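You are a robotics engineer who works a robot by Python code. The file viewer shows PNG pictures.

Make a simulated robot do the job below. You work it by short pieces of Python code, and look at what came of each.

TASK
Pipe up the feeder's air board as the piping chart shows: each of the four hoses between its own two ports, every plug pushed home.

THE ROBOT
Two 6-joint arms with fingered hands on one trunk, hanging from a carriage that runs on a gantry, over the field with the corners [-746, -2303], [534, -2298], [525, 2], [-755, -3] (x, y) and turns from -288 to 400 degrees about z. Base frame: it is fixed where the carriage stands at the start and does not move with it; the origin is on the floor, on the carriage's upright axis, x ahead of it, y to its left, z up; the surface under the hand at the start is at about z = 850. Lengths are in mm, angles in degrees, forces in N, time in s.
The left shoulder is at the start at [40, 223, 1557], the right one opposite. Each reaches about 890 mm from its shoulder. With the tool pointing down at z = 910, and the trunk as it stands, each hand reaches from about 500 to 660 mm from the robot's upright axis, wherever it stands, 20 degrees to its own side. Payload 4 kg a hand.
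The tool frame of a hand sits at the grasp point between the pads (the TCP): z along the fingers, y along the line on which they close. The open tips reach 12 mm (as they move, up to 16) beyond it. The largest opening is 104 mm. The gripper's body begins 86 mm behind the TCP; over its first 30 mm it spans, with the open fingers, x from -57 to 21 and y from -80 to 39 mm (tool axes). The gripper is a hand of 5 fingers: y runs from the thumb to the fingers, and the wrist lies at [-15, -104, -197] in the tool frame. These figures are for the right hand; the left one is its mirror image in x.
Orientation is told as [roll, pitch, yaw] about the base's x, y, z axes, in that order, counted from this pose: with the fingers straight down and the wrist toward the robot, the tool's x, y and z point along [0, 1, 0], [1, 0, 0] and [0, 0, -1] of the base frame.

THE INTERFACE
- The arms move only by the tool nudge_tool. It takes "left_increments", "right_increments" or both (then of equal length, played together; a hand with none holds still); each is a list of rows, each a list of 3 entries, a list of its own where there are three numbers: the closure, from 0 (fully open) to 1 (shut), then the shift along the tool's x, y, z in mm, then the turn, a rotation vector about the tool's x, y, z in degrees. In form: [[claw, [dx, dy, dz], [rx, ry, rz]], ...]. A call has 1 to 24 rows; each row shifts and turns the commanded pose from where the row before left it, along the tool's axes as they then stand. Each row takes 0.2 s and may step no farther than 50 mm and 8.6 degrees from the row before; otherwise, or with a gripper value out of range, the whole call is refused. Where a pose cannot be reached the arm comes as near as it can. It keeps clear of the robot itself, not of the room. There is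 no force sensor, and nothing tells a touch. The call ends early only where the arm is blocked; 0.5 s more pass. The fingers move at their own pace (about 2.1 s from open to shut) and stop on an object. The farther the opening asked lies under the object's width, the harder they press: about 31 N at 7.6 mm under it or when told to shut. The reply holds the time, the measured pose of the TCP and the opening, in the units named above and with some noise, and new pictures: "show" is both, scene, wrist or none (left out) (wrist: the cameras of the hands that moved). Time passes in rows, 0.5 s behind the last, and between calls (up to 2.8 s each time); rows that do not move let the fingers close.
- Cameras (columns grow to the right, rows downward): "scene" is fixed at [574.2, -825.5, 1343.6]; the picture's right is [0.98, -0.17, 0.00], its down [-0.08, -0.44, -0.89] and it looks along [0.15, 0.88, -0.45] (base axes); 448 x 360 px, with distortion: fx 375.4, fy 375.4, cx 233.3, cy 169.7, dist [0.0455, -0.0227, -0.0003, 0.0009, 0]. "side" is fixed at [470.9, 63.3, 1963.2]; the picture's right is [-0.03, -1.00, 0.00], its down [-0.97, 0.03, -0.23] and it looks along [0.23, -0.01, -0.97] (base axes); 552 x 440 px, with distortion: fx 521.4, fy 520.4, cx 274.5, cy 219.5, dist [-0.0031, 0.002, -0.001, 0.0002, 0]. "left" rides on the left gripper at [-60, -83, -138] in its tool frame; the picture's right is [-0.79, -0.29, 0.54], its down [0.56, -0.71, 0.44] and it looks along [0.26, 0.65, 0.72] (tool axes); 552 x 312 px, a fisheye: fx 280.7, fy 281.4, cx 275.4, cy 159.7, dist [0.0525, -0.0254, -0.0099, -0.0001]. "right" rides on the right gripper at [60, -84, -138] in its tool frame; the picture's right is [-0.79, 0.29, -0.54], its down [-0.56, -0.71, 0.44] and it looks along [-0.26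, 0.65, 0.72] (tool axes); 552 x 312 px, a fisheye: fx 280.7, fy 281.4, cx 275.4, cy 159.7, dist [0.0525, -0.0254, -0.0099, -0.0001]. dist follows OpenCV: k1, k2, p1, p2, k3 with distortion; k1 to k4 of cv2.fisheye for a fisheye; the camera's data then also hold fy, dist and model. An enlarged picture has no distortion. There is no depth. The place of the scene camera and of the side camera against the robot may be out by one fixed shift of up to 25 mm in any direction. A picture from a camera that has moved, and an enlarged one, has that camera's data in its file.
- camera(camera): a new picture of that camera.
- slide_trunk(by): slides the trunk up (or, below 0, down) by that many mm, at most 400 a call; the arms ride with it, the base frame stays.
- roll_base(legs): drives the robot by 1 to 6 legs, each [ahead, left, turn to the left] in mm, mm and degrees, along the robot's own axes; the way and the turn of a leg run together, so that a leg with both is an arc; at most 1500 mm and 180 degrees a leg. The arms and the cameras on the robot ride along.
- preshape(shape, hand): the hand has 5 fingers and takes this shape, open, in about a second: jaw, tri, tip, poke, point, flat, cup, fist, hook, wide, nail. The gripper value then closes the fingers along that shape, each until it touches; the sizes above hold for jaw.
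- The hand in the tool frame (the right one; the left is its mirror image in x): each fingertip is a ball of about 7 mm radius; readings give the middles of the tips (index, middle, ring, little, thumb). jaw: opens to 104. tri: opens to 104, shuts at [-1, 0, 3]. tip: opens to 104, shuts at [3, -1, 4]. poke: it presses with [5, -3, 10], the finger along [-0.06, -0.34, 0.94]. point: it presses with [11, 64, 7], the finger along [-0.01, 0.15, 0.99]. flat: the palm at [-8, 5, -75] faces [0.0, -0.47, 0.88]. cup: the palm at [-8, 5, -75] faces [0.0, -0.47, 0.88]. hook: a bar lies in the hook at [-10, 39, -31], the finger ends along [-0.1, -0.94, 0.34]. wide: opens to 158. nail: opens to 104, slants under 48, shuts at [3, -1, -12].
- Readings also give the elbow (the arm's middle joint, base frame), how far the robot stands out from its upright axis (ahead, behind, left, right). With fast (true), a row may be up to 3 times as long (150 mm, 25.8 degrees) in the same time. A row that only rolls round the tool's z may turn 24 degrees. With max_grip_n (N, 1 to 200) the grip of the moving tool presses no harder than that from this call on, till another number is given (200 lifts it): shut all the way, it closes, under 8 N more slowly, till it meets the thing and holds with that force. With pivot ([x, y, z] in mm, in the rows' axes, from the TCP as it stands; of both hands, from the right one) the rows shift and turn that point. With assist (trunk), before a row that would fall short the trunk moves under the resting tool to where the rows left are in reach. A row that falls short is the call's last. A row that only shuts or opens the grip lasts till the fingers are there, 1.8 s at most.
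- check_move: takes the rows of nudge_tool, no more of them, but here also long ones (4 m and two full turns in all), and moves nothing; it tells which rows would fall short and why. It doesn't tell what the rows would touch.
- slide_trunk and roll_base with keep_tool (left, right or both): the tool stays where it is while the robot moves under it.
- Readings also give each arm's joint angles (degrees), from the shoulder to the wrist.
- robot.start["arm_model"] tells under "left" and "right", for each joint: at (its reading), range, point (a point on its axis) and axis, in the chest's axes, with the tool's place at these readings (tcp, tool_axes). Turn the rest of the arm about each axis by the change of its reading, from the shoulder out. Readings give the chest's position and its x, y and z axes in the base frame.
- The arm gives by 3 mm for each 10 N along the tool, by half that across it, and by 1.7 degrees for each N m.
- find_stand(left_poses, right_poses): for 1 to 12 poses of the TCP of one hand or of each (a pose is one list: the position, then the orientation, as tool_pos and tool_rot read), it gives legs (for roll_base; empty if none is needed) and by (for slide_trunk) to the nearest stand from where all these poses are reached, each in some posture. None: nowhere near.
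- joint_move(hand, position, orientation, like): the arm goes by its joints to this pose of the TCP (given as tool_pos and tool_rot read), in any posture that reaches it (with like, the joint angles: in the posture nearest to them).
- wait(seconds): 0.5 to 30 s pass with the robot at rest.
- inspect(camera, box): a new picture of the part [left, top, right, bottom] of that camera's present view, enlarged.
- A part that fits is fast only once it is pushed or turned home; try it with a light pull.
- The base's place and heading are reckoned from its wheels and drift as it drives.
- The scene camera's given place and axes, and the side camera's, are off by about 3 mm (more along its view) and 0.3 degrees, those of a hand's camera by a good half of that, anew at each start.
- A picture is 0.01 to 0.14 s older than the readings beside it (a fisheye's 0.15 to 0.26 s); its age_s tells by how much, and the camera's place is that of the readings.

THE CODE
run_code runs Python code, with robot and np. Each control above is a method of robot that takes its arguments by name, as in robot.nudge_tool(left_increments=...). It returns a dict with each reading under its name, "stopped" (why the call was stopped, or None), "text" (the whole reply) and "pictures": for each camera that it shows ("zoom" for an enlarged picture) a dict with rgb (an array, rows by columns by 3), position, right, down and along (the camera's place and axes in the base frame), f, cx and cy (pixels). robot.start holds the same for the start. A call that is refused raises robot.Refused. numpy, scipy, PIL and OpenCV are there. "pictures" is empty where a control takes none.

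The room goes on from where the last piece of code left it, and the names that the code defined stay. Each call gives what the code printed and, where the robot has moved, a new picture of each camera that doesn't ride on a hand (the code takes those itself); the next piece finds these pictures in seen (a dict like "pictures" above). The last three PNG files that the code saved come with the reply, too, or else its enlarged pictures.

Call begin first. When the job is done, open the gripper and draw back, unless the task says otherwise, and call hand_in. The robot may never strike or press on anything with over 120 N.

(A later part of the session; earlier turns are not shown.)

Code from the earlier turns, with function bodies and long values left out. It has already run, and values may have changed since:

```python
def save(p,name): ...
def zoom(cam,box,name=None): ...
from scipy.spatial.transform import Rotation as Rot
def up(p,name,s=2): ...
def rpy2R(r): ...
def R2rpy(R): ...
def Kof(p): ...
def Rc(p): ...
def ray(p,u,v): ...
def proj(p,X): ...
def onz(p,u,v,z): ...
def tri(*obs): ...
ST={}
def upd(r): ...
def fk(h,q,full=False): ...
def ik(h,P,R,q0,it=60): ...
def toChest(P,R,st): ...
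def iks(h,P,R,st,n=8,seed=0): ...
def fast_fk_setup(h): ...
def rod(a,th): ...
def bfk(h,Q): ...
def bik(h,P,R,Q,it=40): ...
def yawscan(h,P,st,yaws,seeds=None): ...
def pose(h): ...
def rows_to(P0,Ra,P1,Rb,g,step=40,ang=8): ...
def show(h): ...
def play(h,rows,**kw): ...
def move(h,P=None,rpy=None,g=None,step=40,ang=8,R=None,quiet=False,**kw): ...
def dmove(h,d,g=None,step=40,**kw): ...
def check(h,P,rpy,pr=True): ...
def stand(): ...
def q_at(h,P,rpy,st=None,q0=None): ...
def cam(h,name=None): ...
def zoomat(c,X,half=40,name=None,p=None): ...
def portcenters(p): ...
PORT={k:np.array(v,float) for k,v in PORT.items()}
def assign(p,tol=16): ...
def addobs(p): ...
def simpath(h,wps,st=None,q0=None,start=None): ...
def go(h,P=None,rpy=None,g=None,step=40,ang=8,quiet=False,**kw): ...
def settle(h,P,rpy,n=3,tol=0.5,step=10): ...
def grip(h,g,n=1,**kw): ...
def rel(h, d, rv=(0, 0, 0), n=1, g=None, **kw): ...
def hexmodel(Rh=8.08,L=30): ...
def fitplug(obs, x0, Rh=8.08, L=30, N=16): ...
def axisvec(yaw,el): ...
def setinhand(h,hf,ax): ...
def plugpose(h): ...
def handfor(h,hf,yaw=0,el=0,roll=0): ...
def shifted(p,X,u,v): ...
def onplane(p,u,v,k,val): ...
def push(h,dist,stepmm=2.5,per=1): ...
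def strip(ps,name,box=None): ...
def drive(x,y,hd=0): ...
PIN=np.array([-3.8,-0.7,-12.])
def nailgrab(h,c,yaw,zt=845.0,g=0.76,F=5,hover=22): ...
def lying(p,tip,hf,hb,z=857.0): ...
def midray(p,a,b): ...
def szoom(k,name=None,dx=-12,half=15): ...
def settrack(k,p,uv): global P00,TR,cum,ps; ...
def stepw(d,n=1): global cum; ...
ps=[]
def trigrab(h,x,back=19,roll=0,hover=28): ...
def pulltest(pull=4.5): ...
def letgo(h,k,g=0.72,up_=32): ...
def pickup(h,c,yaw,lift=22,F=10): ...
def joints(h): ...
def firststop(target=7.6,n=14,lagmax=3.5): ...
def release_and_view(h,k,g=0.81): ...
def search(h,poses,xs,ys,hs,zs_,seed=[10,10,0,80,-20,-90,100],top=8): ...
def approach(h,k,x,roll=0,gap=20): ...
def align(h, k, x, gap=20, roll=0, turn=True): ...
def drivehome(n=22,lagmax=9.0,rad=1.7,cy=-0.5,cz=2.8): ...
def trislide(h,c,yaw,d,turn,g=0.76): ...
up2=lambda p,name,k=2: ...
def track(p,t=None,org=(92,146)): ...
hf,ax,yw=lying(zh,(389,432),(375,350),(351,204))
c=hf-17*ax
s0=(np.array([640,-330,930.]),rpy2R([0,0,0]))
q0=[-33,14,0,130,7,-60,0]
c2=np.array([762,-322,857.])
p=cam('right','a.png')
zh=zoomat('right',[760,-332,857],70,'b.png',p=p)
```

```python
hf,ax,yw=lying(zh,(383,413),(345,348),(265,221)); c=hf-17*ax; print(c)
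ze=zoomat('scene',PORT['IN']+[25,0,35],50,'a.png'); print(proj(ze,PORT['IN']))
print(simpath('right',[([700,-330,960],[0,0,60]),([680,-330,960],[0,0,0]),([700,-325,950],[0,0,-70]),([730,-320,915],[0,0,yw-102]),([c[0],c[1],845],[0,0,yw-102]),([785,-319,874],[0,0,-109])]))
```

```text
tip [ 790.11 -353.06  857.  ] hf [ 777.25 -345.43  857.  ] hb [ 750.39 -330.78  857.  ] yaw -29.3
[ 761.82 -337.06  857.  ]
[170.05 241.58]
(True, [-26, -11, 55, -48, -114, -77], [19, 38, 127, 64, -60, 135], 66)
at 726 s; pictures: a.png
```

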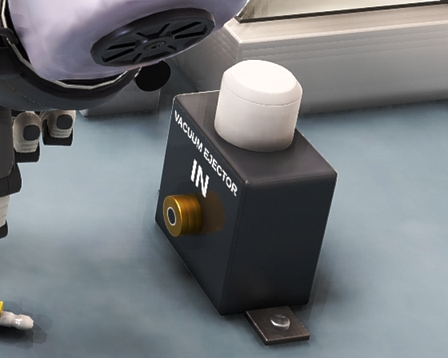

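```python
ze2,o2=shifted(ze,PORT['IN'],172,215); print(o2,[onplane(ze2,*uv,0,888.5).round().tolist() for uv in [(175,95),(244,180),(221,313)]], onplane(ze2,262,82,1,-318.5).round())
print(simpath('right',[([700,-330,960],[0,0,60]),([680,-330,960],[0,0,0]),([700,-320,940],[0,0,-70]),([738,-318,900],[0,0,-118]),([c[0],c[1],867],[0,0,yw-102]),([c[0],c[1],845],[0,0,yw-102])]))
go('right',[700,-330,960],[0,0,60],quiet=True); go('right',[680,-330,960],[0,0,0],quiet=True)
upd(robot.preshape(shape='nail',hand='right')); grip('right',0.76,2)
go('right',[700,-320,940],[0,0,-70],quiet=True); go('right',[738,-322,900],[0,0,-118]); upd(robot.wait(seconds=0.5))
p=cam('right','a.png'); zh=zoomat('right',c+8*ax,60,'b.png',p=p)
```

```text
[ -3.05  -7.58 -10.79] [[888.0, -281.0, 933.0], [888.0, -355.0, 934.0], [888.0, -358.0, 853.0]] [ 912. -318.  963.]
(True, [-26, -12, 55, -48, -105, -77], [19, 38, 127, 64, -60, 135], 66)
right opening 24.8 [[7.6, 18.4, -12.3], [-10.3, -3.7, -46.8], [-25.8, -7.3, -54.6], [-41.4, -10.5, -61.7], [1.1, -20.1, -13.2]]
right t 736.4 [737.0, -322.1, 901.1] [-0.3, -0.5, -118.1] open 24.5 q [9.5, -8.2, 0.0, 77.4, -41.1, -105.4, 116.0] chest [339.5, -8.8, 1440.4] [339.9, -6.2, -0.1]
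at 737 s; pictures: scene, side, a.png, b.png
```

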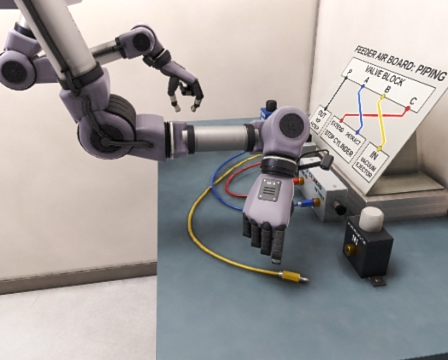

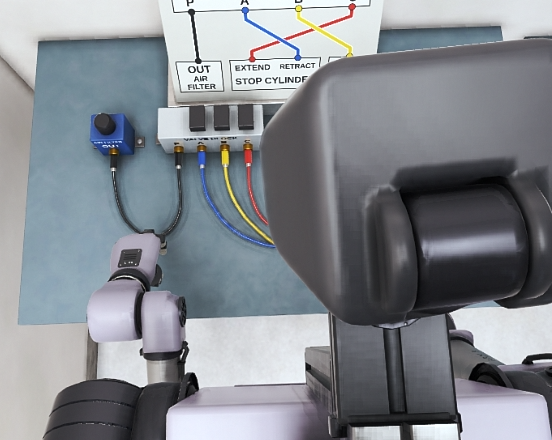

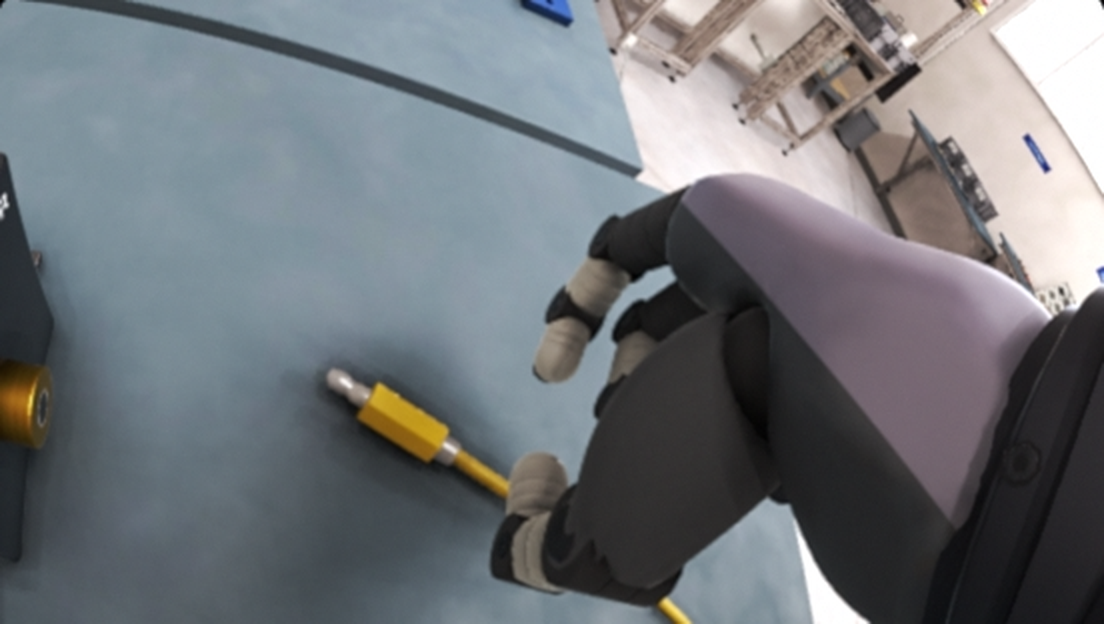

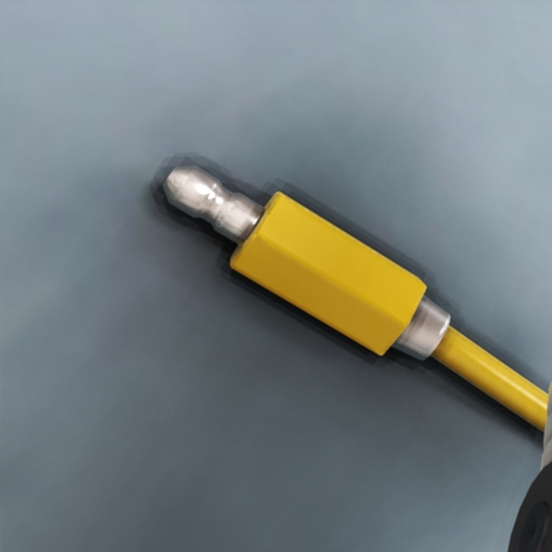

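```python
hf,ax,yw=lying(zh,(170,181),(253,229),(405,320)); c=hf-17*ax
T=c-rpy2R([0,0,yw-102])@(PIN*[-1,1,1])
r=check('right',[T[0],T[1],845],[0,0,yw-102],pr=False); print(r['text'][:600]); print(q_at('right',[T[0],T[1],845],[0,0,yw-102],q0=ST['right_joint angles']))
if 'every row is in reach' in r['text']:
    pickup('right',c,yw-102,lift=26,F=14)
    P,R=pose('right'); zh=zoomat('right',P+R@[19,-8,-12],55,'a.png')
```

```text
tip [ 791.55 -352.43  857.  ] hf [ 777.89 -345.41  857.  ] hb [ 751.22 -331.13  857.  ] yaw -27.8
every row is in reach
right fingertips at the last pose, as now bent (base frame): [[754.0, -354.0, 856.0], [754.0, -326.0, 891.0], [744.0, -313.0, 898.0], [734.0, -301.0, 905.0], [773.0, -321.0, 857.0]]
([18, -5, 57, -31, -101, 133], True, 86)
right t 739.5 [759.3, -336.6, 845.0] [0.2, -0.1, -130.0] open 24.5 q [18.2, -4.5, 0.0, 56.9, -31.4, -100.7, 133.4] chest [339.4, -8.8, 1440.4] [339.9, -6.2, -0.1]
right opening 11.3 [[7.2, 10.1, -12.1], [-10.1, -2.5, -53.0], [-26.2, -6.6, -60.8], [-42.4, -10.2, -67.5], [-0.2, -14.7, -13.8]]
right opening 8.4 [[7.2, 7.9, -12.4], [-9.9, -1.6, -57.5], [-27.0, -3.9, -64.7], [-43.1, -6.6, -69.5], [-2.1, -13.7, -13.7]]
right t 743.4 [759.2, -337.2, 873.4] [0.2, 0.0, -130.0] open 7.9 q [17.0, -4.7, 0.0, 63.9, -32.4, -105.6, 130.3] chest [339.5, -8.8, 1440.4] [339.9, -6.2, -0.1]
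[[7.0, 9.5, -11.9], [-10.4, -2.2, -59.4], [-27.2, -4.4, -65.9], [-43.3, -6.5, -71.1], [-2.1, -13.7, -13.7]]
at 743 s; pictures: scene, side, a.png
```

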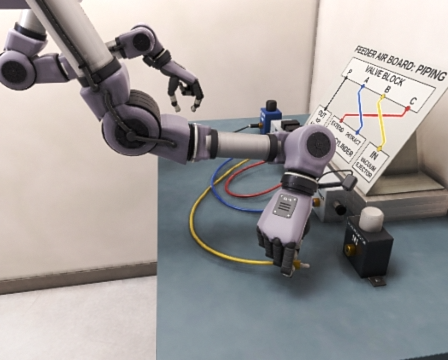

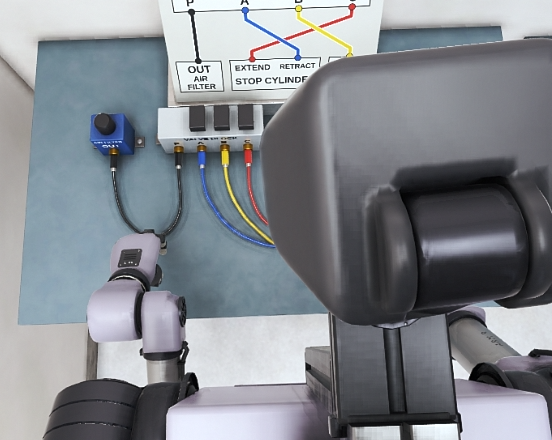

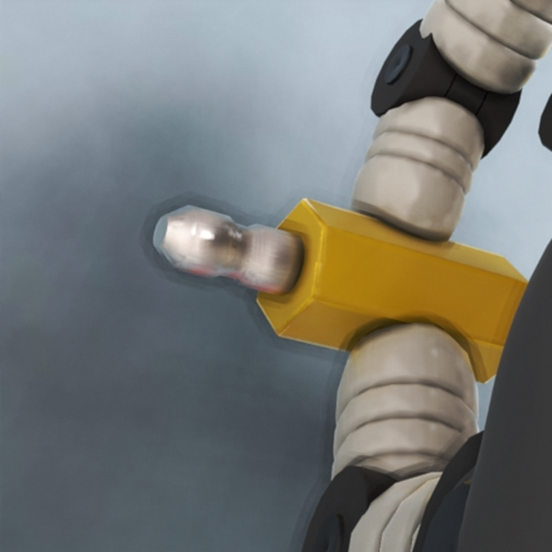

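```python
go('right',[790,-320,874],[0,0,-106],step=10,ang=4); upd(robot.wait(seconds=0.5))
P,R=pose('right'); p=cam('right'); zh=zoomat('right',P+R@[19,-8,-12],55,'a.png',p=p); zo=zoomat('right',PORT['IN'],40,'b.png',p=p); zs=zoomat('scene',PORT['IN']-[50,0,0]-o2,36); up2(zs,'c.png')
```

```text
right t 745.2 [789.7, -317.8, 873.2] [-0.2, 0.4, -105.5] open 8.0 q [14.9, -7.9, 0.0, 65.3, -42.2, -93.2, 110.6] chest [339.4, -8.8, 1440.4] [339.9, -6.2, -0.1]
at 746 s; pictures: scene, side, a.png, b.png, c.png
```

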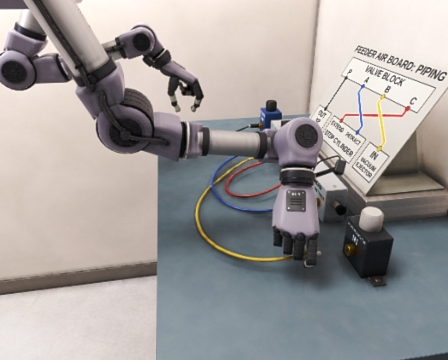

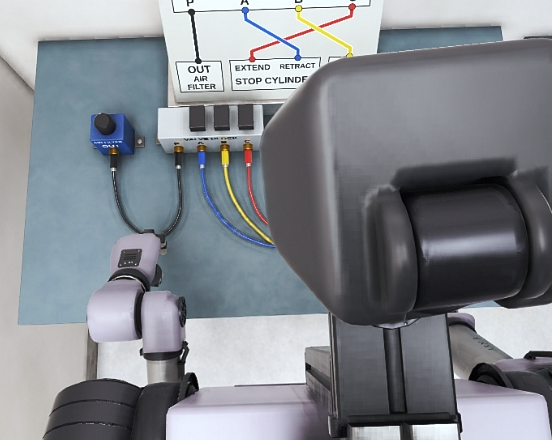

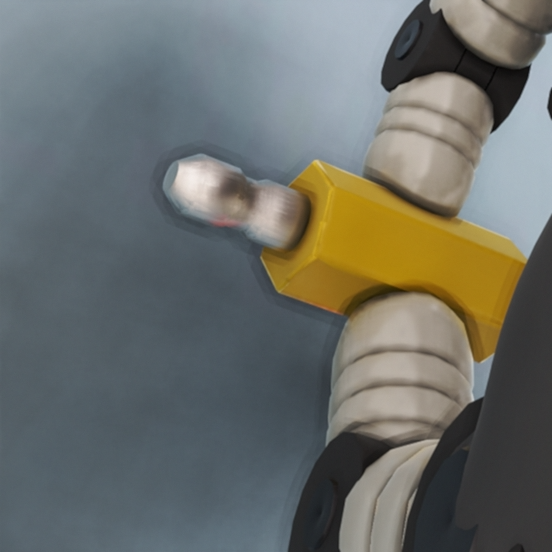

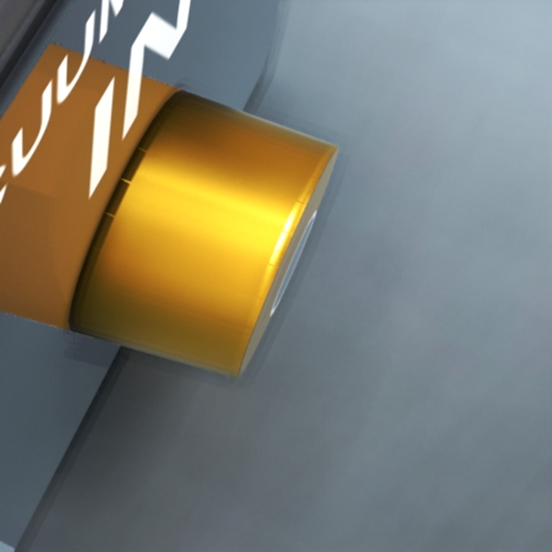

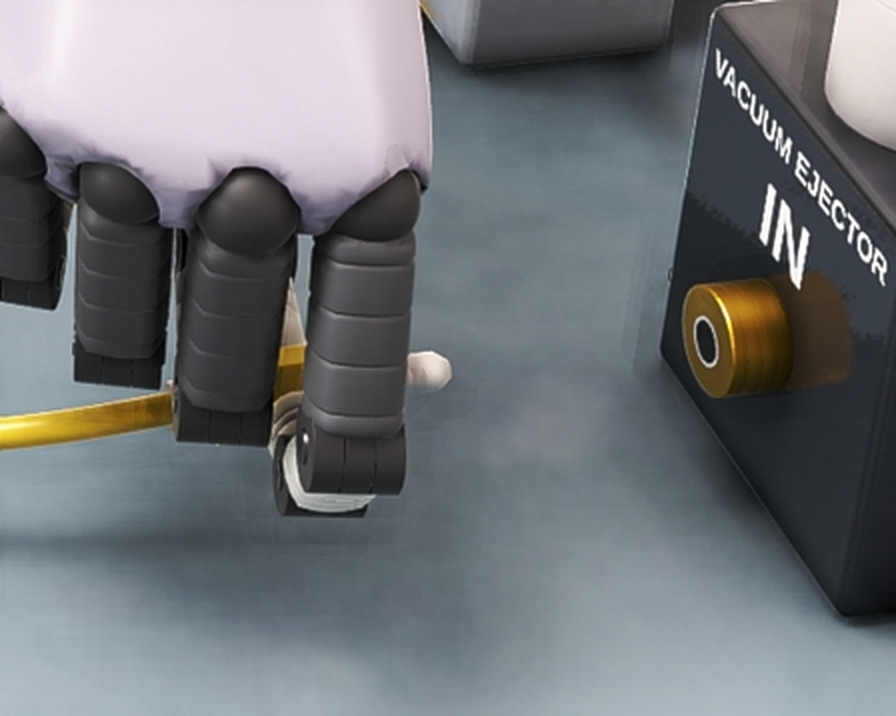

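```python
PORT['IN']=onz(zo,*midray(zo,(338,146),(240,378)),885.3); print(PORT['IN'])
zs2,off=shifted(zs,PORT['IN'],353,171); print(off)
obs=[(zh,'tip',170,175),(zh,'f',316,160),(zh,'f',330,186),(zh,'f',312,257),(zh,'f',278,293),(zh,'f',261,256),(zh,'b',509,240),(zh,'b',481,362),(zs2,'tip',224.5,186)]
x,e=fitplug(obs,np.r_[P+R@[19,-8,-12],0,5],Rh=7.5); print(x,e)
x1,e=fitplug(obs[:8],np.r_[P+R@[19,-8,-12],0,5],Rh=7.5); print(x1,e)
for xx in (x,x1):
    f,b=hexmodel(7.5,30); Rp=Rot.from_euler('ZYX',[xx[3],-xx[4],xx[5]],degrees=True).as_matrix()
    print((2*proj(zs2,f@Rp.T+xx[:3])).round().tolist(),(2*proj(zs2,b@Rp.T+xx[:3])).round().tolist(),2*proj(zs2,xx[:3]-37*Rp[:,0]))
```

```text
[ 877.31 -319.76  885.3 ]
[ -1.24  -8.27 -10.32]
[ 809.91 -320.19  885.34   -1.25    3.59  -16.38] 0.2936455054594713
[ 814.52 -313.24  896.53    1.02    4.15    4.87] 1.3254717081742793
[[349.0, 368.0], [354.0, 343.0], [367.0, 359.0], [377.0, 400.0], [372.0, 425.0], [358.0, 409.0]] [[193.0, 392.0], [196.0, 367.0], [208.0, 383.0], [217.0, 425.0], [213.0, 450.0], [201.0, 433.0]] [167.54 413.84]
[[364.0, 281.0], [373.0, 269.0], [389.0, 297.0], [394.0, 337.0], [384.0, 349.0], [369.0, 321.0]] [[209.0, 310.0], [218.0, 298.0], [232.0, 326.0], [237.0, 367.0], [229.0, 378.0], [215.0, 350.0]] [186.71 344.79]
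at 746 s; pictures: none, as the robot has not moved
```

```python
x,e=fitplug(obs+[(zs2,'fe',86,204.5)],np.r_[x[:3],0,3],Rh=7.5); print(x,e)
szoom.__defaults__=(None,-26,20)
LASTPIC=zh; zh,zs=align('right','IN',x); up2(zs,'b.png')
```

```text
[ 810.15 -320.04  885.66   -1.37    3.01  -16.45] 0.33699534648653295
in hand (array([ 19.43,  -6.41, -11.83]), array([ 0.97, -0.24, -0.05]))
shift [46.59 -0.21  0.73] turn [0.04 3.01 1.36]
hand cam: tip if unslipped [161.57 195.02]
right t 748.7 [836.8, -318.6, 874.6] [-2.9, -0.2, -104.3] open 7.5 q [26.0, -7.0, 0.0, 48.9, -40.7, -91.4, 112.0] chest [339.6, -8.8, 1440.4] [339.9, -6.2, -0.1]
scene: port, tip, ferrule [[348.88 173.32]
 [330.75 175.46]
 [ 87.45 204.15]]
at 749 s; pictures: scene, side, a.png, b.png
```

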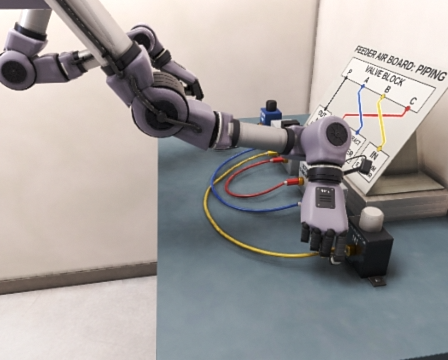

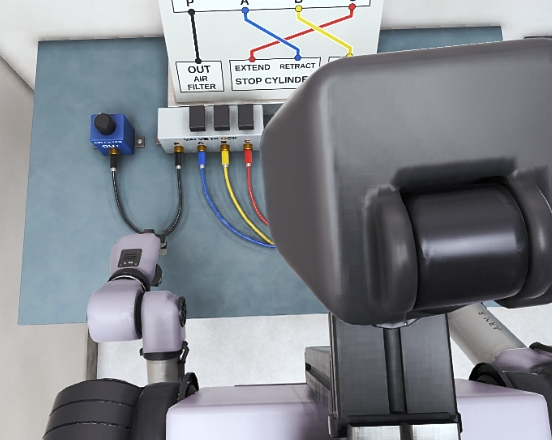

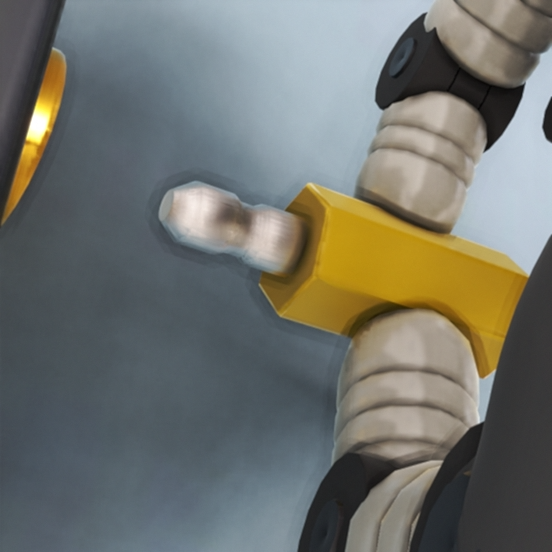

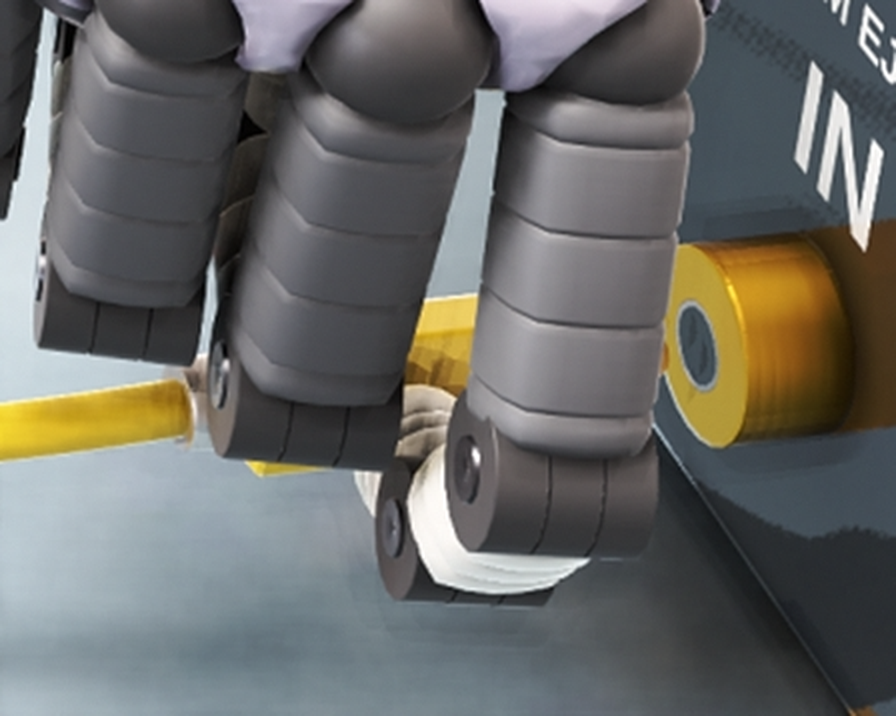

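```python
rel('right',[0,-0.3,0.5]); zs=szoom('IN')
settrack('IN',zs,(90,203)); g=firststop(n=12); strip([ps[0],ps[len(ps)//2],ps[-1]],'a.png')
P,R=pose('right'); zh=zoomat('right',P+R@[19,-8,-12],55,'b.png')
```

```text
cmd [3. 0. 0.] meas [ 3.  -1.   1.6] gap 16.2 low -0.7 (15, -4, 0.91) [[6.7, 8.3, -11.9], [-10.4, -2.2, -59.4], [0.9, -14.0, -13.6]]
cmd [6. 0. 0.] meas [ 4.1 -0.7  0.4] gap 13.2 low -0.1 (29, -3, 0.9) [[6.7, 8.3, -11.9], [-10.4, -2.2, -59.4], [0.9, -14.0, -13.6]]
cmd [ 8.1  -0.51  2.67] meas [ 7.8 -1.2  2.9] gap 11.4 low -3.1 (37, -18, 0.85) [[6.7, 8.3, -11.9], [-10.4, -2.2, -59.4], [0.0, -14.0, -14.3]]
cmd [11.1  -0.27  1.94] meas [ 8.9 -0.5  2.9] gap 9.3 low -1.8 (47, -13, 0.81) [[6.7, 8.3, -11.9], [-10.4, -2.2, -59.4], [0.0, -13.1, -12.9]]
cmd [12.9  -1.55  1.06] meas [10.1 -1.6 -0.1] gap 8.2 low 1.1 (52, 0, 0.8) [[6.7, 8.3, -11.9], [-10.4, -2.2, -59.4], [0.0, -13.1, -12.9]]
cmd [14.1   0.23  0.61] meas [10.6 -1.2  1.3] gap 8.4 low 0.0 (51, -5, 0.8) [[6.7, 8.3, -11.9], [-10.4, -2.2, -59.4], [0.0, -13.1, -12.9]]
cmd [14.6   0.47  2.84] meas [10.4  0.1  3.3] gap 8.2 low -1.9 (52, -14, 0.78) [[6.7, 8.3, -11.9], [-10.4, -2.2, -59.4], [0.0, -13.1, -12.9]]
cmd [14.6  -1.63  3.15] meas [10.5 -1.1  2.4] gap 7.3 low -1.3 (56, -12, 0.79) [[6.7, 8.3, -11.9], [-10.4, -2.2, -59.4], [0.0, -13.1, -12.9]]
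at 755 s; pictures: scene, side, a.png, b.png
```

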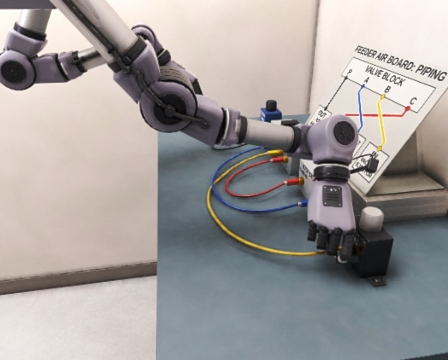

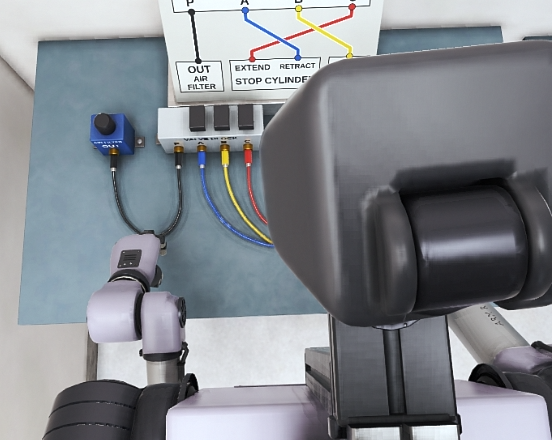

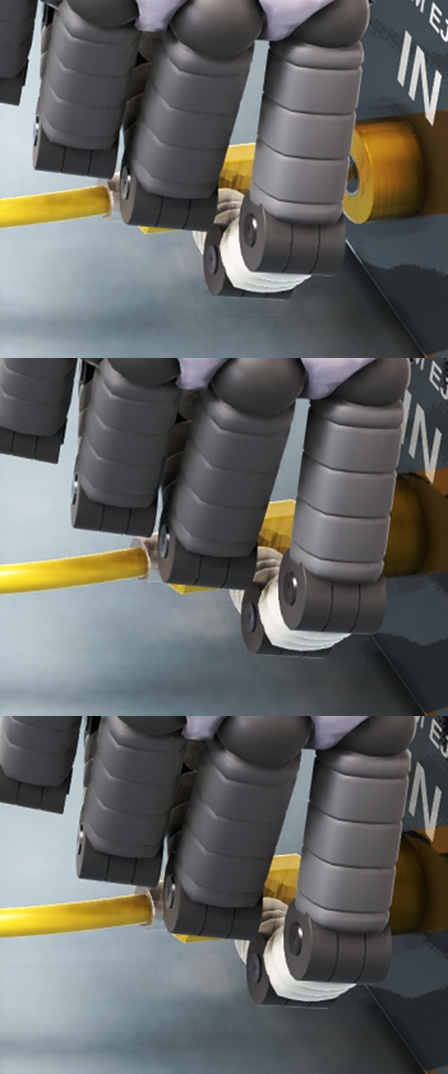

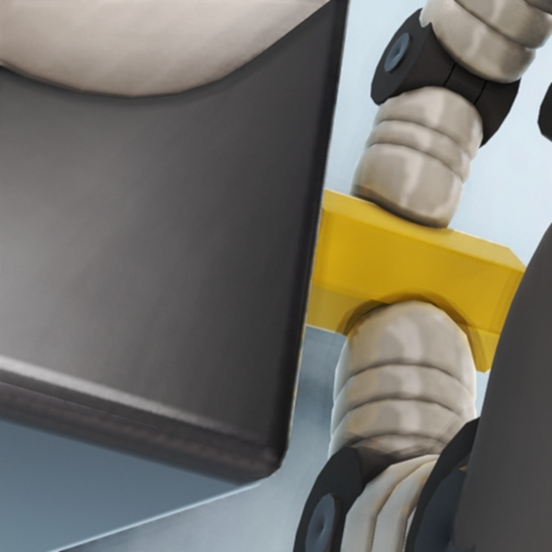

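```python
for d in ([1,0.3,-1.8],[0.7,1.6,0.3],[0.5,-0.5,1.2],[0.3,-1.2,-0.8]):
    g,dv,lag=stepw(d)
    if g<4.5: break
zh,zs=release_and_view('right','IN')
```

```text
cmd [15.6  -1.33  1.35] meas [11.5 -1.   0.2] gap 7.1 low 0.4 (57, -4, 0.77) [[6.7, 8.3, -11.9], [-10.4, -2.2, -59.4], [-1.1, -13.4, -14.5]]
cmd [16.3   0.27  1.65] meas [14.7 -0.1  1.6] gap 6.0 low -0.8 (62, -10, 0.76) [[6.7, 8.3, -11.9], [-10.4, -2.2, -59.4], [0.6, -13.5, -13.7]]
cmd [16.8  -0.23  2.85] meas [15.1 -0.2  2.1] gap 5.6 low -1.1 (64, -12, 0.8) [[6.7, 8.3, -11.9], [-10.4, -2.2, -59.4], [0.6, -13.5, -13.7]]
cmd [17.1  -1.43  2.05] meas [15.2 -0.7  1.8] gap 5.0 low 0.0 (67, -7, 0.78) [[6.7, 8.3, -11.9], [-10.4, -2.2, -59.4], [0.6, -13.5, -13.7]]
cmd [15.2  -1.43  2.05] meas [14.  -1.2  2.4] gap 5.0 low -0.9 (67, -11, 0.79) [[6.7, 8.3, -11.9], [-10.4, -2.2, -59.4], [0.5, -14.2, -14.1]]
right opening 21.3 [[7.6, 16.6, -12.4], [-10.2, -4.2, -48.1], [-26.0, -7.3, -55.4], [-42.0, -9.1, -61.6], [0.6, -18.1, -12.4]]
right opening 27.4 [[7.2, 20.4, 4.1], [-10.3, 19.4, 4.4], [-25.7, -6.7, -56.3], [-41.8, -9.5, -62.5], [0.1, -20.0, 2.7]]
right t 765.5 [810.9, -325.0, 921.0] [0.1, -0.2, -90.2] open 28.1 q [13.2, -8.1, 0.0, 75.7, -45.1, -90.4, 92.3] chest [338.5, -8.7, 1440.0] [339.9, -6.2, -0.1]
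(-40, 24, 0.42) [348.88 173.32]
at 765 s; pictures: scene, side, b.png, c.png
```

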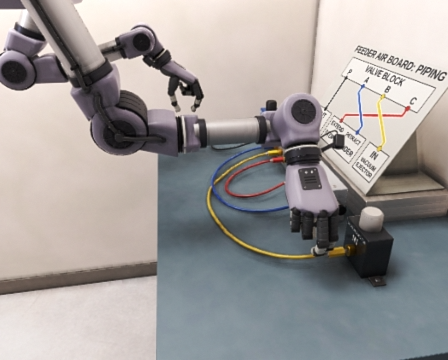

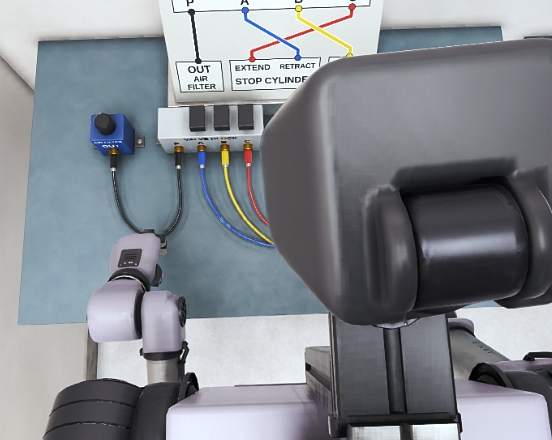

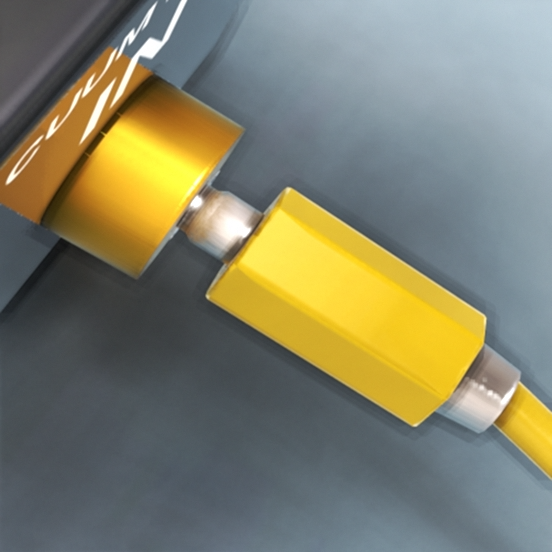

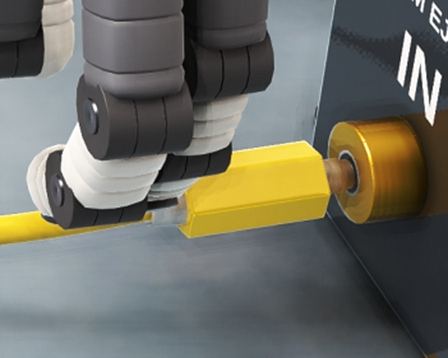

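```python
PORT['IN']=onz(zh,*midray(zh,(244,129),(137,280)),885.3); print(PORT['IN'])
zs0=dict(zs); zs0['position']=zs['position']-off
zs2,off=shifted(zs0,PORT['IN'],348.5,173); print(off)
obs=[(zh,'f',289,187),(zh,'f',205,297),(zh,'b',486,317),(zh,'b',416,426),(zh,'fe',501,402),(zs2,'f',307,141),(zs2,'f',323,156),(zs2,'f',330,192),(zs2,'f',323,217),(zs2,'b',189,237),(zs2,'b',194,211)]
x,e=fitplug(obs,np.r_[PORT['IN']-[7,0,0],0,0],Rh=7.5); print(x,e,PORT['IN']-x[:3])
r=(x[5]-30+30)%60-30; print('flats at',r)
trigrab('right',x,back=19,roll=float(np.clip(r,-5,14))); zs=szoom('IN'); up2(zs,'a.png'); print(proj(zs,PORT['IN']))
```

```text
[ 877.84 -319.16  885.3 ]
[-0.91 -8.16 -9.98]
[ 870.61 -318.98  884.58   -0.86    2.55  -18.35] 0.43456084585409965 [ 7.23 -0.17  0.72]
flats at 11.651394791522193
right t 768.1 [851.8, -321.4, 886.5] [0.3, 11.7, -89.6] open 28.1 q [20.4, -3.5, 0.0, 64.9, -28.7, -86.0, 93.0] chest [338.5, -8.7, 1440.0] [339.9, -6.2, -0.1]
aim [ 851.63 -321.75  885.66]
right opening 6.0 [[5.8, 7.3, 4.9], [-9.4, 6.8, 4.4], [-26.2, -7.1, -59.0], [-41.6, -8.7, -63.9], [-0.2, -17.0, 3.0]]
right opening 2.3 [[5.8, 7.3, 4.9], [-9.4, 6.8, 4.4], [-27.6, -4.3, -65.1], [-42.8, -9.2, -69.4], [0.2, -16.1, 2.8]]
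[348.5 173. ]
at 771 s; pictures: scene, side, a.png
```

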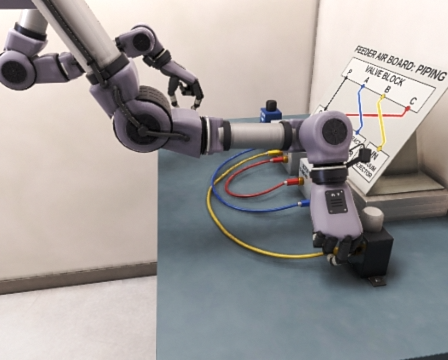

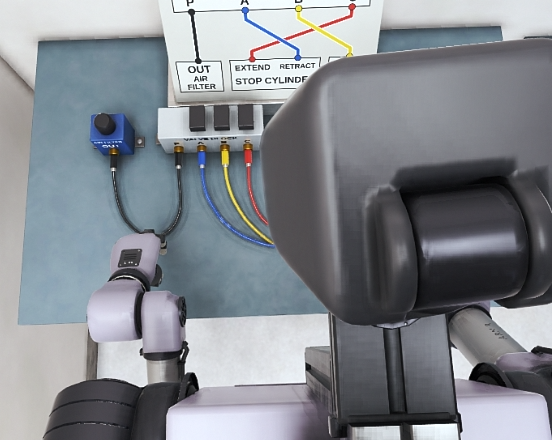

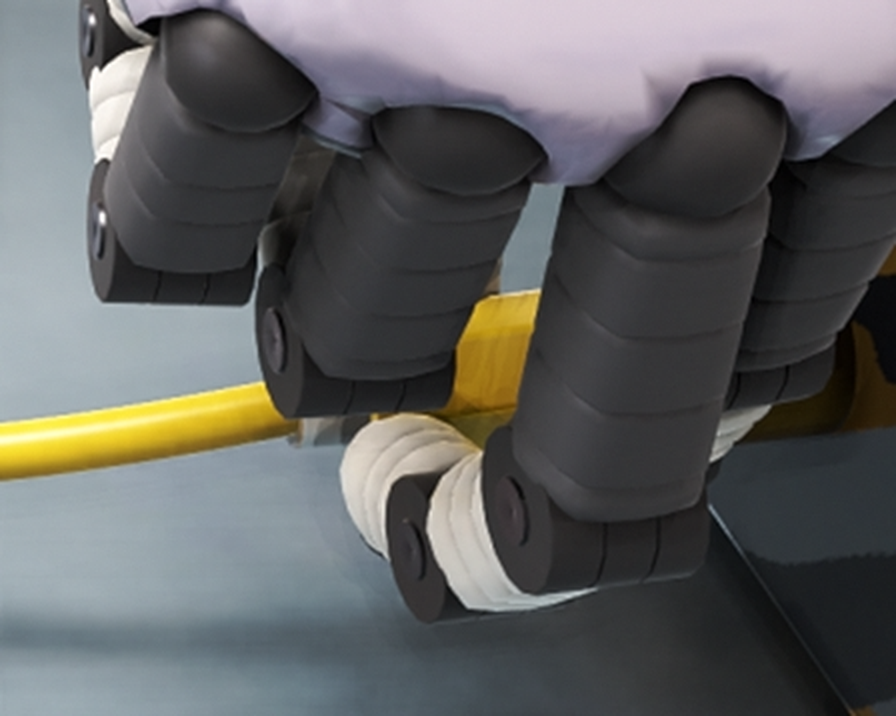

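```python
P,R=pose('right'); zb=zoomat('right',P+R@[0,-3,3],45,'b.png')
settrack('IN',zs,(143,202)); TR['t']=zs['rgb'][210:230,122:166].copy(); TR['org']=(122,210)
g=drivehome(n=16,cy=0.5); strip([ps[0],ps[len(ps)//2],ps[-1]],'a.png')
P,R=pose('right'); zb2=zoomat('right',P+R@[0,-3,3],45,'c.png')
```

```text
cmd [2.5  0.61 0.78] meas [0.3 0.2 0.2] gap 7.9 low 0.8 (0, -1, 0.92) [[5.8, 7.3, 4.9], [-9.4, 6.8, 4.4], [0.2, -16.1, 2.8]]
cmd [5.   0.54 2.31] meas [ 1.7 -1.3  1.2] gap 7.5 low 0.4 (2, -3, 0.92) [[5.8, 7.3, 4.9], [-9.4, 6.8, 4.4], [-1.0, -16.0, 2.8]]
cmd [ 7.5  -0.56  2.45] meas [ 1.8 -1.6  1.4] gap 6.6 low 1.2 (6, 0, 0.96) [[5.3, 5.9, 5.4], [-9.4, 6.8, 4.4], [-1.0, -16.0, 2.8]]
cmd [10.   -0.8   1.64] meas [ 2.6 -2.8  0.5] gap 5.8 low 2.4 (10, 5, 0.9) [[5.3, 5.9, 5.4], [-9.4, 6.8, 4.4], [-2.1, -16.2, 2.6]]
cmd [11.2   0.88  1.31] meas [ 2.8 -2.4  0.2] gap 6.0 low 2.6 (9, 6, 0.89) [[5.3, 5.9, 5.4], [-9.4, 6.8, 4.4], [-1.4, -16.0, 3.1]]
cmd [12.3   2.2   3.14] meas [ 3.8 -2.   0.5] gap 6.0 low 1.9 (9, 3, 0.83) [[5.3, 5.9, 5.4], [-9.4, 6.8, 4.4], [-1.4, -16.0, 3.1]]
cmd [12.85  1.03  5.16] meas [ 4.5 -1.2  1.1] gap 4.9 low -0.1 (14, -7, 0.79) [[5.3, 5.9, 5.4], [-9.4, 6.8, 4.4], [-0.2, -16.5, 3.7]]
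cmd [13.43 -0.88  4.72] meas [ 4.  -2.5  2.7] gap 4.3 low 0.2 (17, -6, 0.89) [[5.3, 5.9, 5.4], [-9.4, 6.8, 4.4], [-0.2, -16.5, 3.7]]
cmd [13.54 -0.88  2.86] meas [ 5.2 -2.1  0.5] gap 4.0 low 1.5 (18, 0, 0.93) [[5.3, 5.9, 5.4], [-9.6, 5.6, 3.7], [-1.4, -15.7, 2.5]]
cmd [13.66  1.03  2.37] meas [ 5.3 -1.8  0.5] gap 3.8 low 1.3 (19, -1, 0.87) [[5.3, 5.9, 5.4], [-9.6, 6.2, 3.4], [-1.4, -15.7, 2.5]]
cmd [14.31  2.2   3.95] meas [ 5.2 -1.6  0.7] gap 4.0 low 1.1 (18, -2, 0.88) [[5.3, 5.9, 5.4], [-9.6, 6.2, 3.4], [-1.4, -15.7, 2.5]]
cmd [14.58  1.03  5.76] meas [ 4.7 -0.9  1.7] gap 4.0 low -0.2 (18, -8, 0.77) [[5.3, 5.9, 5.4], [-10.3, 5.5, 4.3], [0.0, -15.9, 2.6]]
cmd [14.58 -0.88  5.29] meas [ 4.8 -1.2  1.5] gap 4.0 low 0.2 (18, -6, 0.92) [[5.3, 5.9, 5.4], [-10.3, 5.5, 4.3], [0.0, -15.9, 2.6]]
cmd [14.58 -0.88  3.44] meas [ 6.1 -0.8  1.1] gap 1.9 low 0.7 (28, -5, 0.94) [[5.3, 5.9, 5.4], [-10.3, 5.5, 4.3], [0.0, -15.9, 2.6]]
cmd [14.58  1.03  2.74] meas [ 6.2 -0.6  1. ] gap 1.9 low 0.7 (28, -5, 0.92) [[5.3, 5.9, 5.4], [-10.3, 5.5, 4.3], [0.0, -15.9, 2.6]]
cmd [15.15  2.2   4.17] meas [ 6.1 -1.6  0.6] gap 1.9 low 0.0 (28, -8, 0.9) [[5.3, 5.9, 5.4], [-10.3, 5.5, 4.3], [0.0, -15.9, 2.6]]
at 778 s; pictures: scene, side, b.png, a.png, c.png
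```

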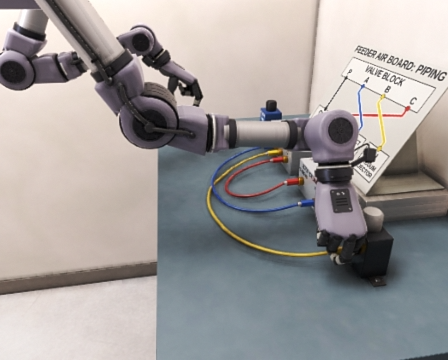

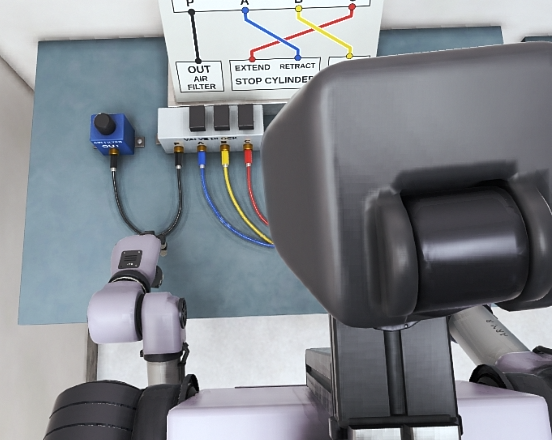

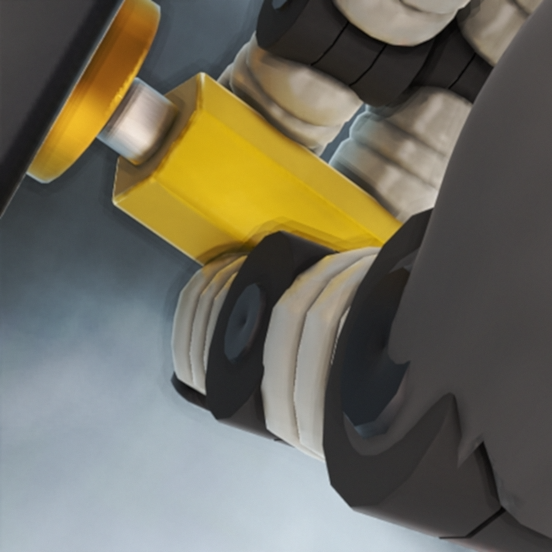

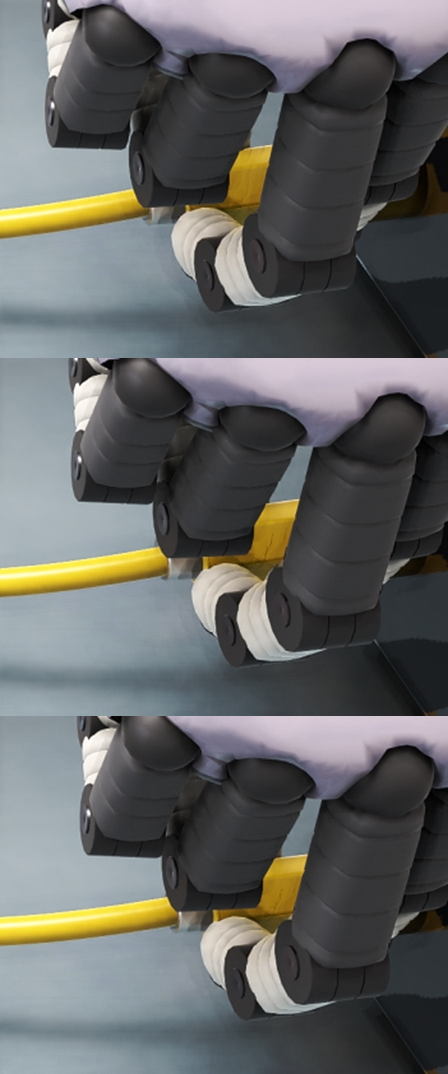

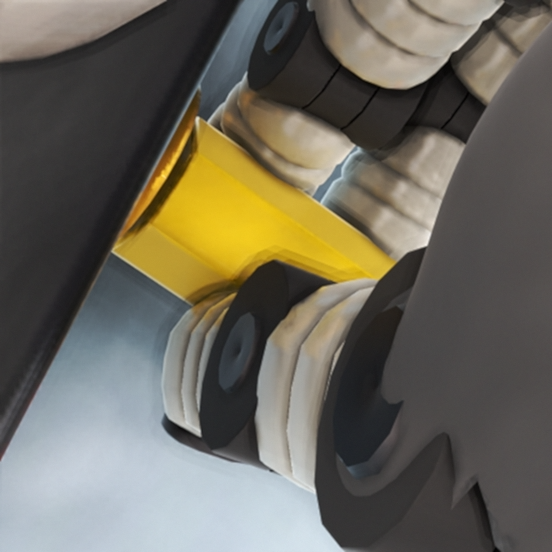

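```python
g=drivehome(n=7,lagmax=10,cy=0.5,cz=3.8)
P,R=pose('right'); zb2=zoomat('right',P+R@[0,-3,3],45,'c.png')
```

```text
cmd [16.1  2.2  3.8] meas [ 6.1 -1.6  0.7] gap 1.9 low 0.0 (28, -8, 0.9) [[5.3, 5.9, 5.4], [-10.3, 5.5, 4.3], [0.0, -15.9, 2.6]]
cmd [16.1   1.03  5.35] meas [ 8.8 -1.8  1.5] gap 1.0 low -0.5 (32, -11, 0.86) [[5.3, 5.9, 5.4], [-10.3, 5.5, 4.3], [0.0, -15.9, 2.6]]
cmd [18.6  -0.86  4.71] meas [ 9.9 -2.2  1.5] gap 0.2 low 0.2 (36, -8, 0.92) [[5.3, 5.9, 5.4], [-10.3, 5.5, 4.3], [0.0, -15.9, 2.6]]
cmd [19.9  -0.88  2.96] meas [10.8 -3.2  0.4] gap -0.3 low 1.6 (38, -2, 0.83) [[5.3, 5.9, 5.4], [-10.1, 7.0, 4.6], [-3.1, -16.4, 2.1]]
cmd [21.    1.03  2.49] meas [11.3 -3.1  0.3] gap -0.3 low 1.6 (38, -2, 0.8) [[5.3, 5.9, 5.4], [-10.1, 7.0, 4.6], [-3.1, -16.4, 2.1]]
cmd [21.6   2.2   4.14] meas [10.  -1.4  0.1] gap -0.3 low 1.6 (38, -2, 0.79) [[5.3, 5.9, 5.4], [-10.1, 7.0, 4.6], [-2.8, -15.0, 1.9]]
cmd [21.6   1.03  6.07] meas [10.4 -1.   1.3] gap -0.3 low 0.9 (38, -5, 0.77) [[6.1, 6.6, 4.9], [-10.1, 7.0, 4.6], [-2.8, -15.0, 1.9]]
at 781 s; pictures: scene, side, c.png
```

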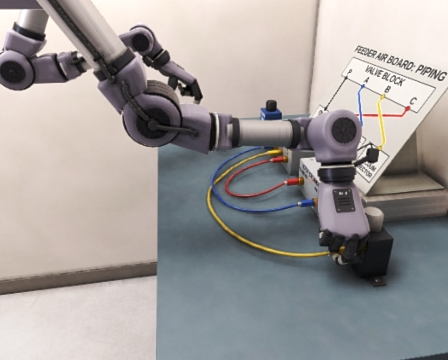

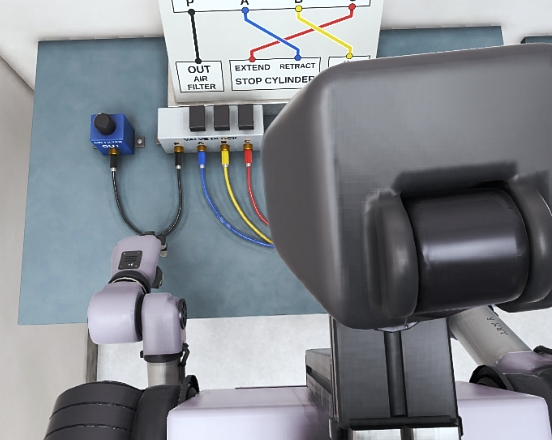

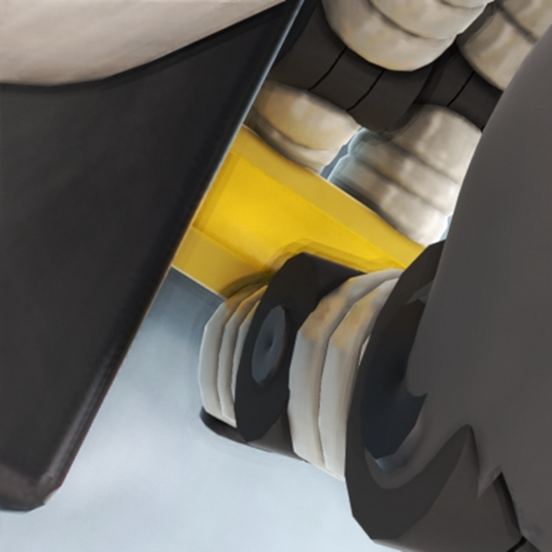

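```python
g1=pulltest(); print(g1)
if g1[0]<1.2: letgo('right','IN')
```

```text
cmd [ 9.4 -1.   1.8] meas [ 9.6 -1.9  2.1] gap -0.7 low 0.5 (40, -7, 0.82) [[6.1, 6.6, 4.9], [-10.1, 7.0, 4.6], [-1.7, -15.5, 1.9]]
cmd [ 5.1 -1.   0.8] meas [ 9.1 -1.9  2.1] gap -0.5 low 0.5 (39, -7, 0.88) [[6.1, 6.6, 4.9], [-10.1, 7.0, 4.6], [-1.7, -15.5, 1.9]]
cmd [ 9.1 -1.   1.8] meas [ 9.4 -2.1  2. ] gap -0.5 low 0.5 (39, -7, 0.82) [[5.3, 6.1, 5.9], [-10.1, 7.0, 4.6], [-1.7, -15.5, 1.9]]
(np.float64(-0.4976812592163556), np.float64(0.5129799303345411), np.float64(-4.0))
right opening 31.7 [[7.2, 21.7, 3.4], [-9.8, 20.4, 3.9], [-26.4, -6.6, -55.4], [-42.6, -8.7, -61.8], [-0.2, -22.5, 1.4]]
right t 786.9 [816.1, -328.4, 918.5] [0.2, 11.7, -89.7] open 31.2 q [14.0, -3.2, 0.0, 80.2, -28.5, -93.7, 88.4] chest [339.5, -8.8, 1438.7] [339.9, -6.2, -0.1]
(36, 23, 0.6)
at 787 s; pictures: scene, side, b.png, c.png
```

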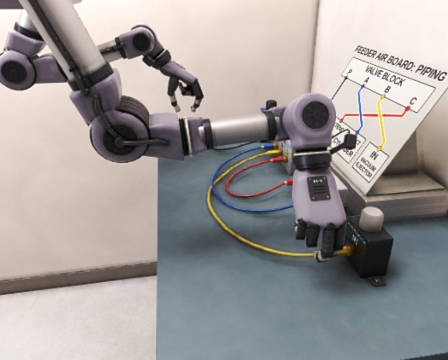

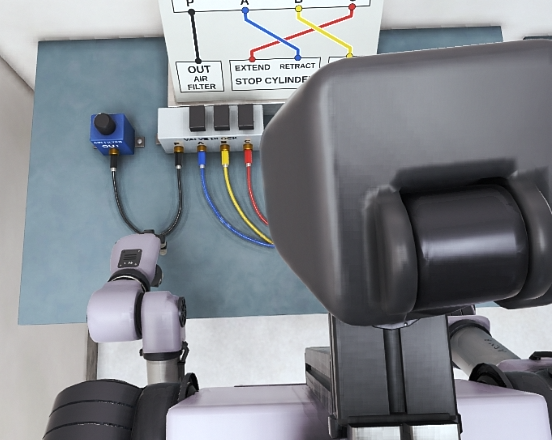

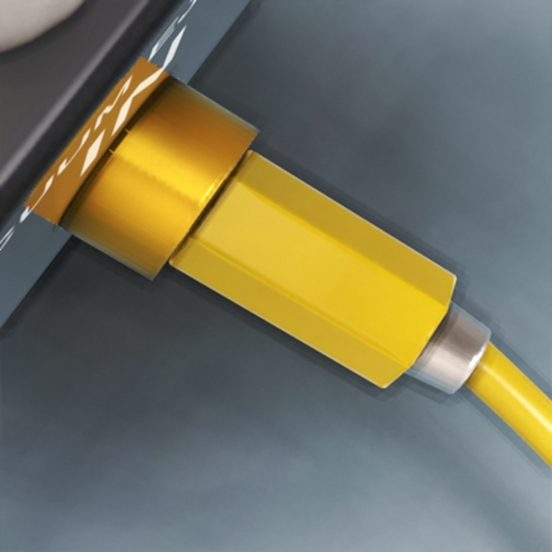

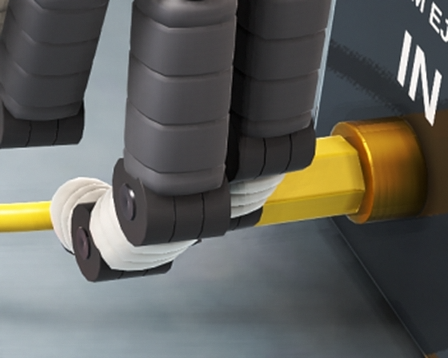

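```python
go('right',[730,-320,985],[0,0,-70],quiet=True); go('right',[628,-290,1000],[0,0,0])
print(simpath('left',[([720,380,990],[0,0,60]),([808,385,945],[0,0,90]),([808,262,945],[0,0,90])]))
go('left',[720,380,990],[0,0,60],quiet=True); go('left',[808,385,945],[0,0,90]); upd(robot.wait(seconds=0.5))
za=zoomat('left',PORT['OUT']-[14,0,0],40,'a.png')
go('left',[808,262,945],[0,0,90]); upd(robot.wait(seconds=0.5))
zb=zoomat('left',PORT['P']-[14,0,0],40,'b.png')
```

```text
Traceback (most recent call last):
  File "code173", line 1, in <module>
    go('right',[730,-320,985],[0,0,-70],quiet=True); go('right',[628,-290,1000],[0,0,0])
    ~~^^^^^^^^^^^^^^^^^^^^^^^^^^^^^^^^^^^^^^^^^^^^^
  File "code15", line 16, in go
    if 'every row is in reach' not in r['text']: raise RuntimeError(r['text'])
                                                 ^^^^^^^^^^^^^^^^^^^^^^^^^^^^^
RuntimeError: right hand would fall short: row 3 (row 3: the arm would meet the robot's body; short by 6.0 mm and 1.0 degrees; another posture of the arm reaches the last pose; with assist the robot looks for a place from which the rows are in reach)
right fingertips at the last pose, as now bent (base frame): [[744.0, -338.0, 981.0], [728.0, -343.0, 982.0], [704.0, -322.0, 1041.0], [688.0, -325.0, 1048.0], [722.0, -298.0, 983.0]]
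at 787 s; pictures: scene, side
```

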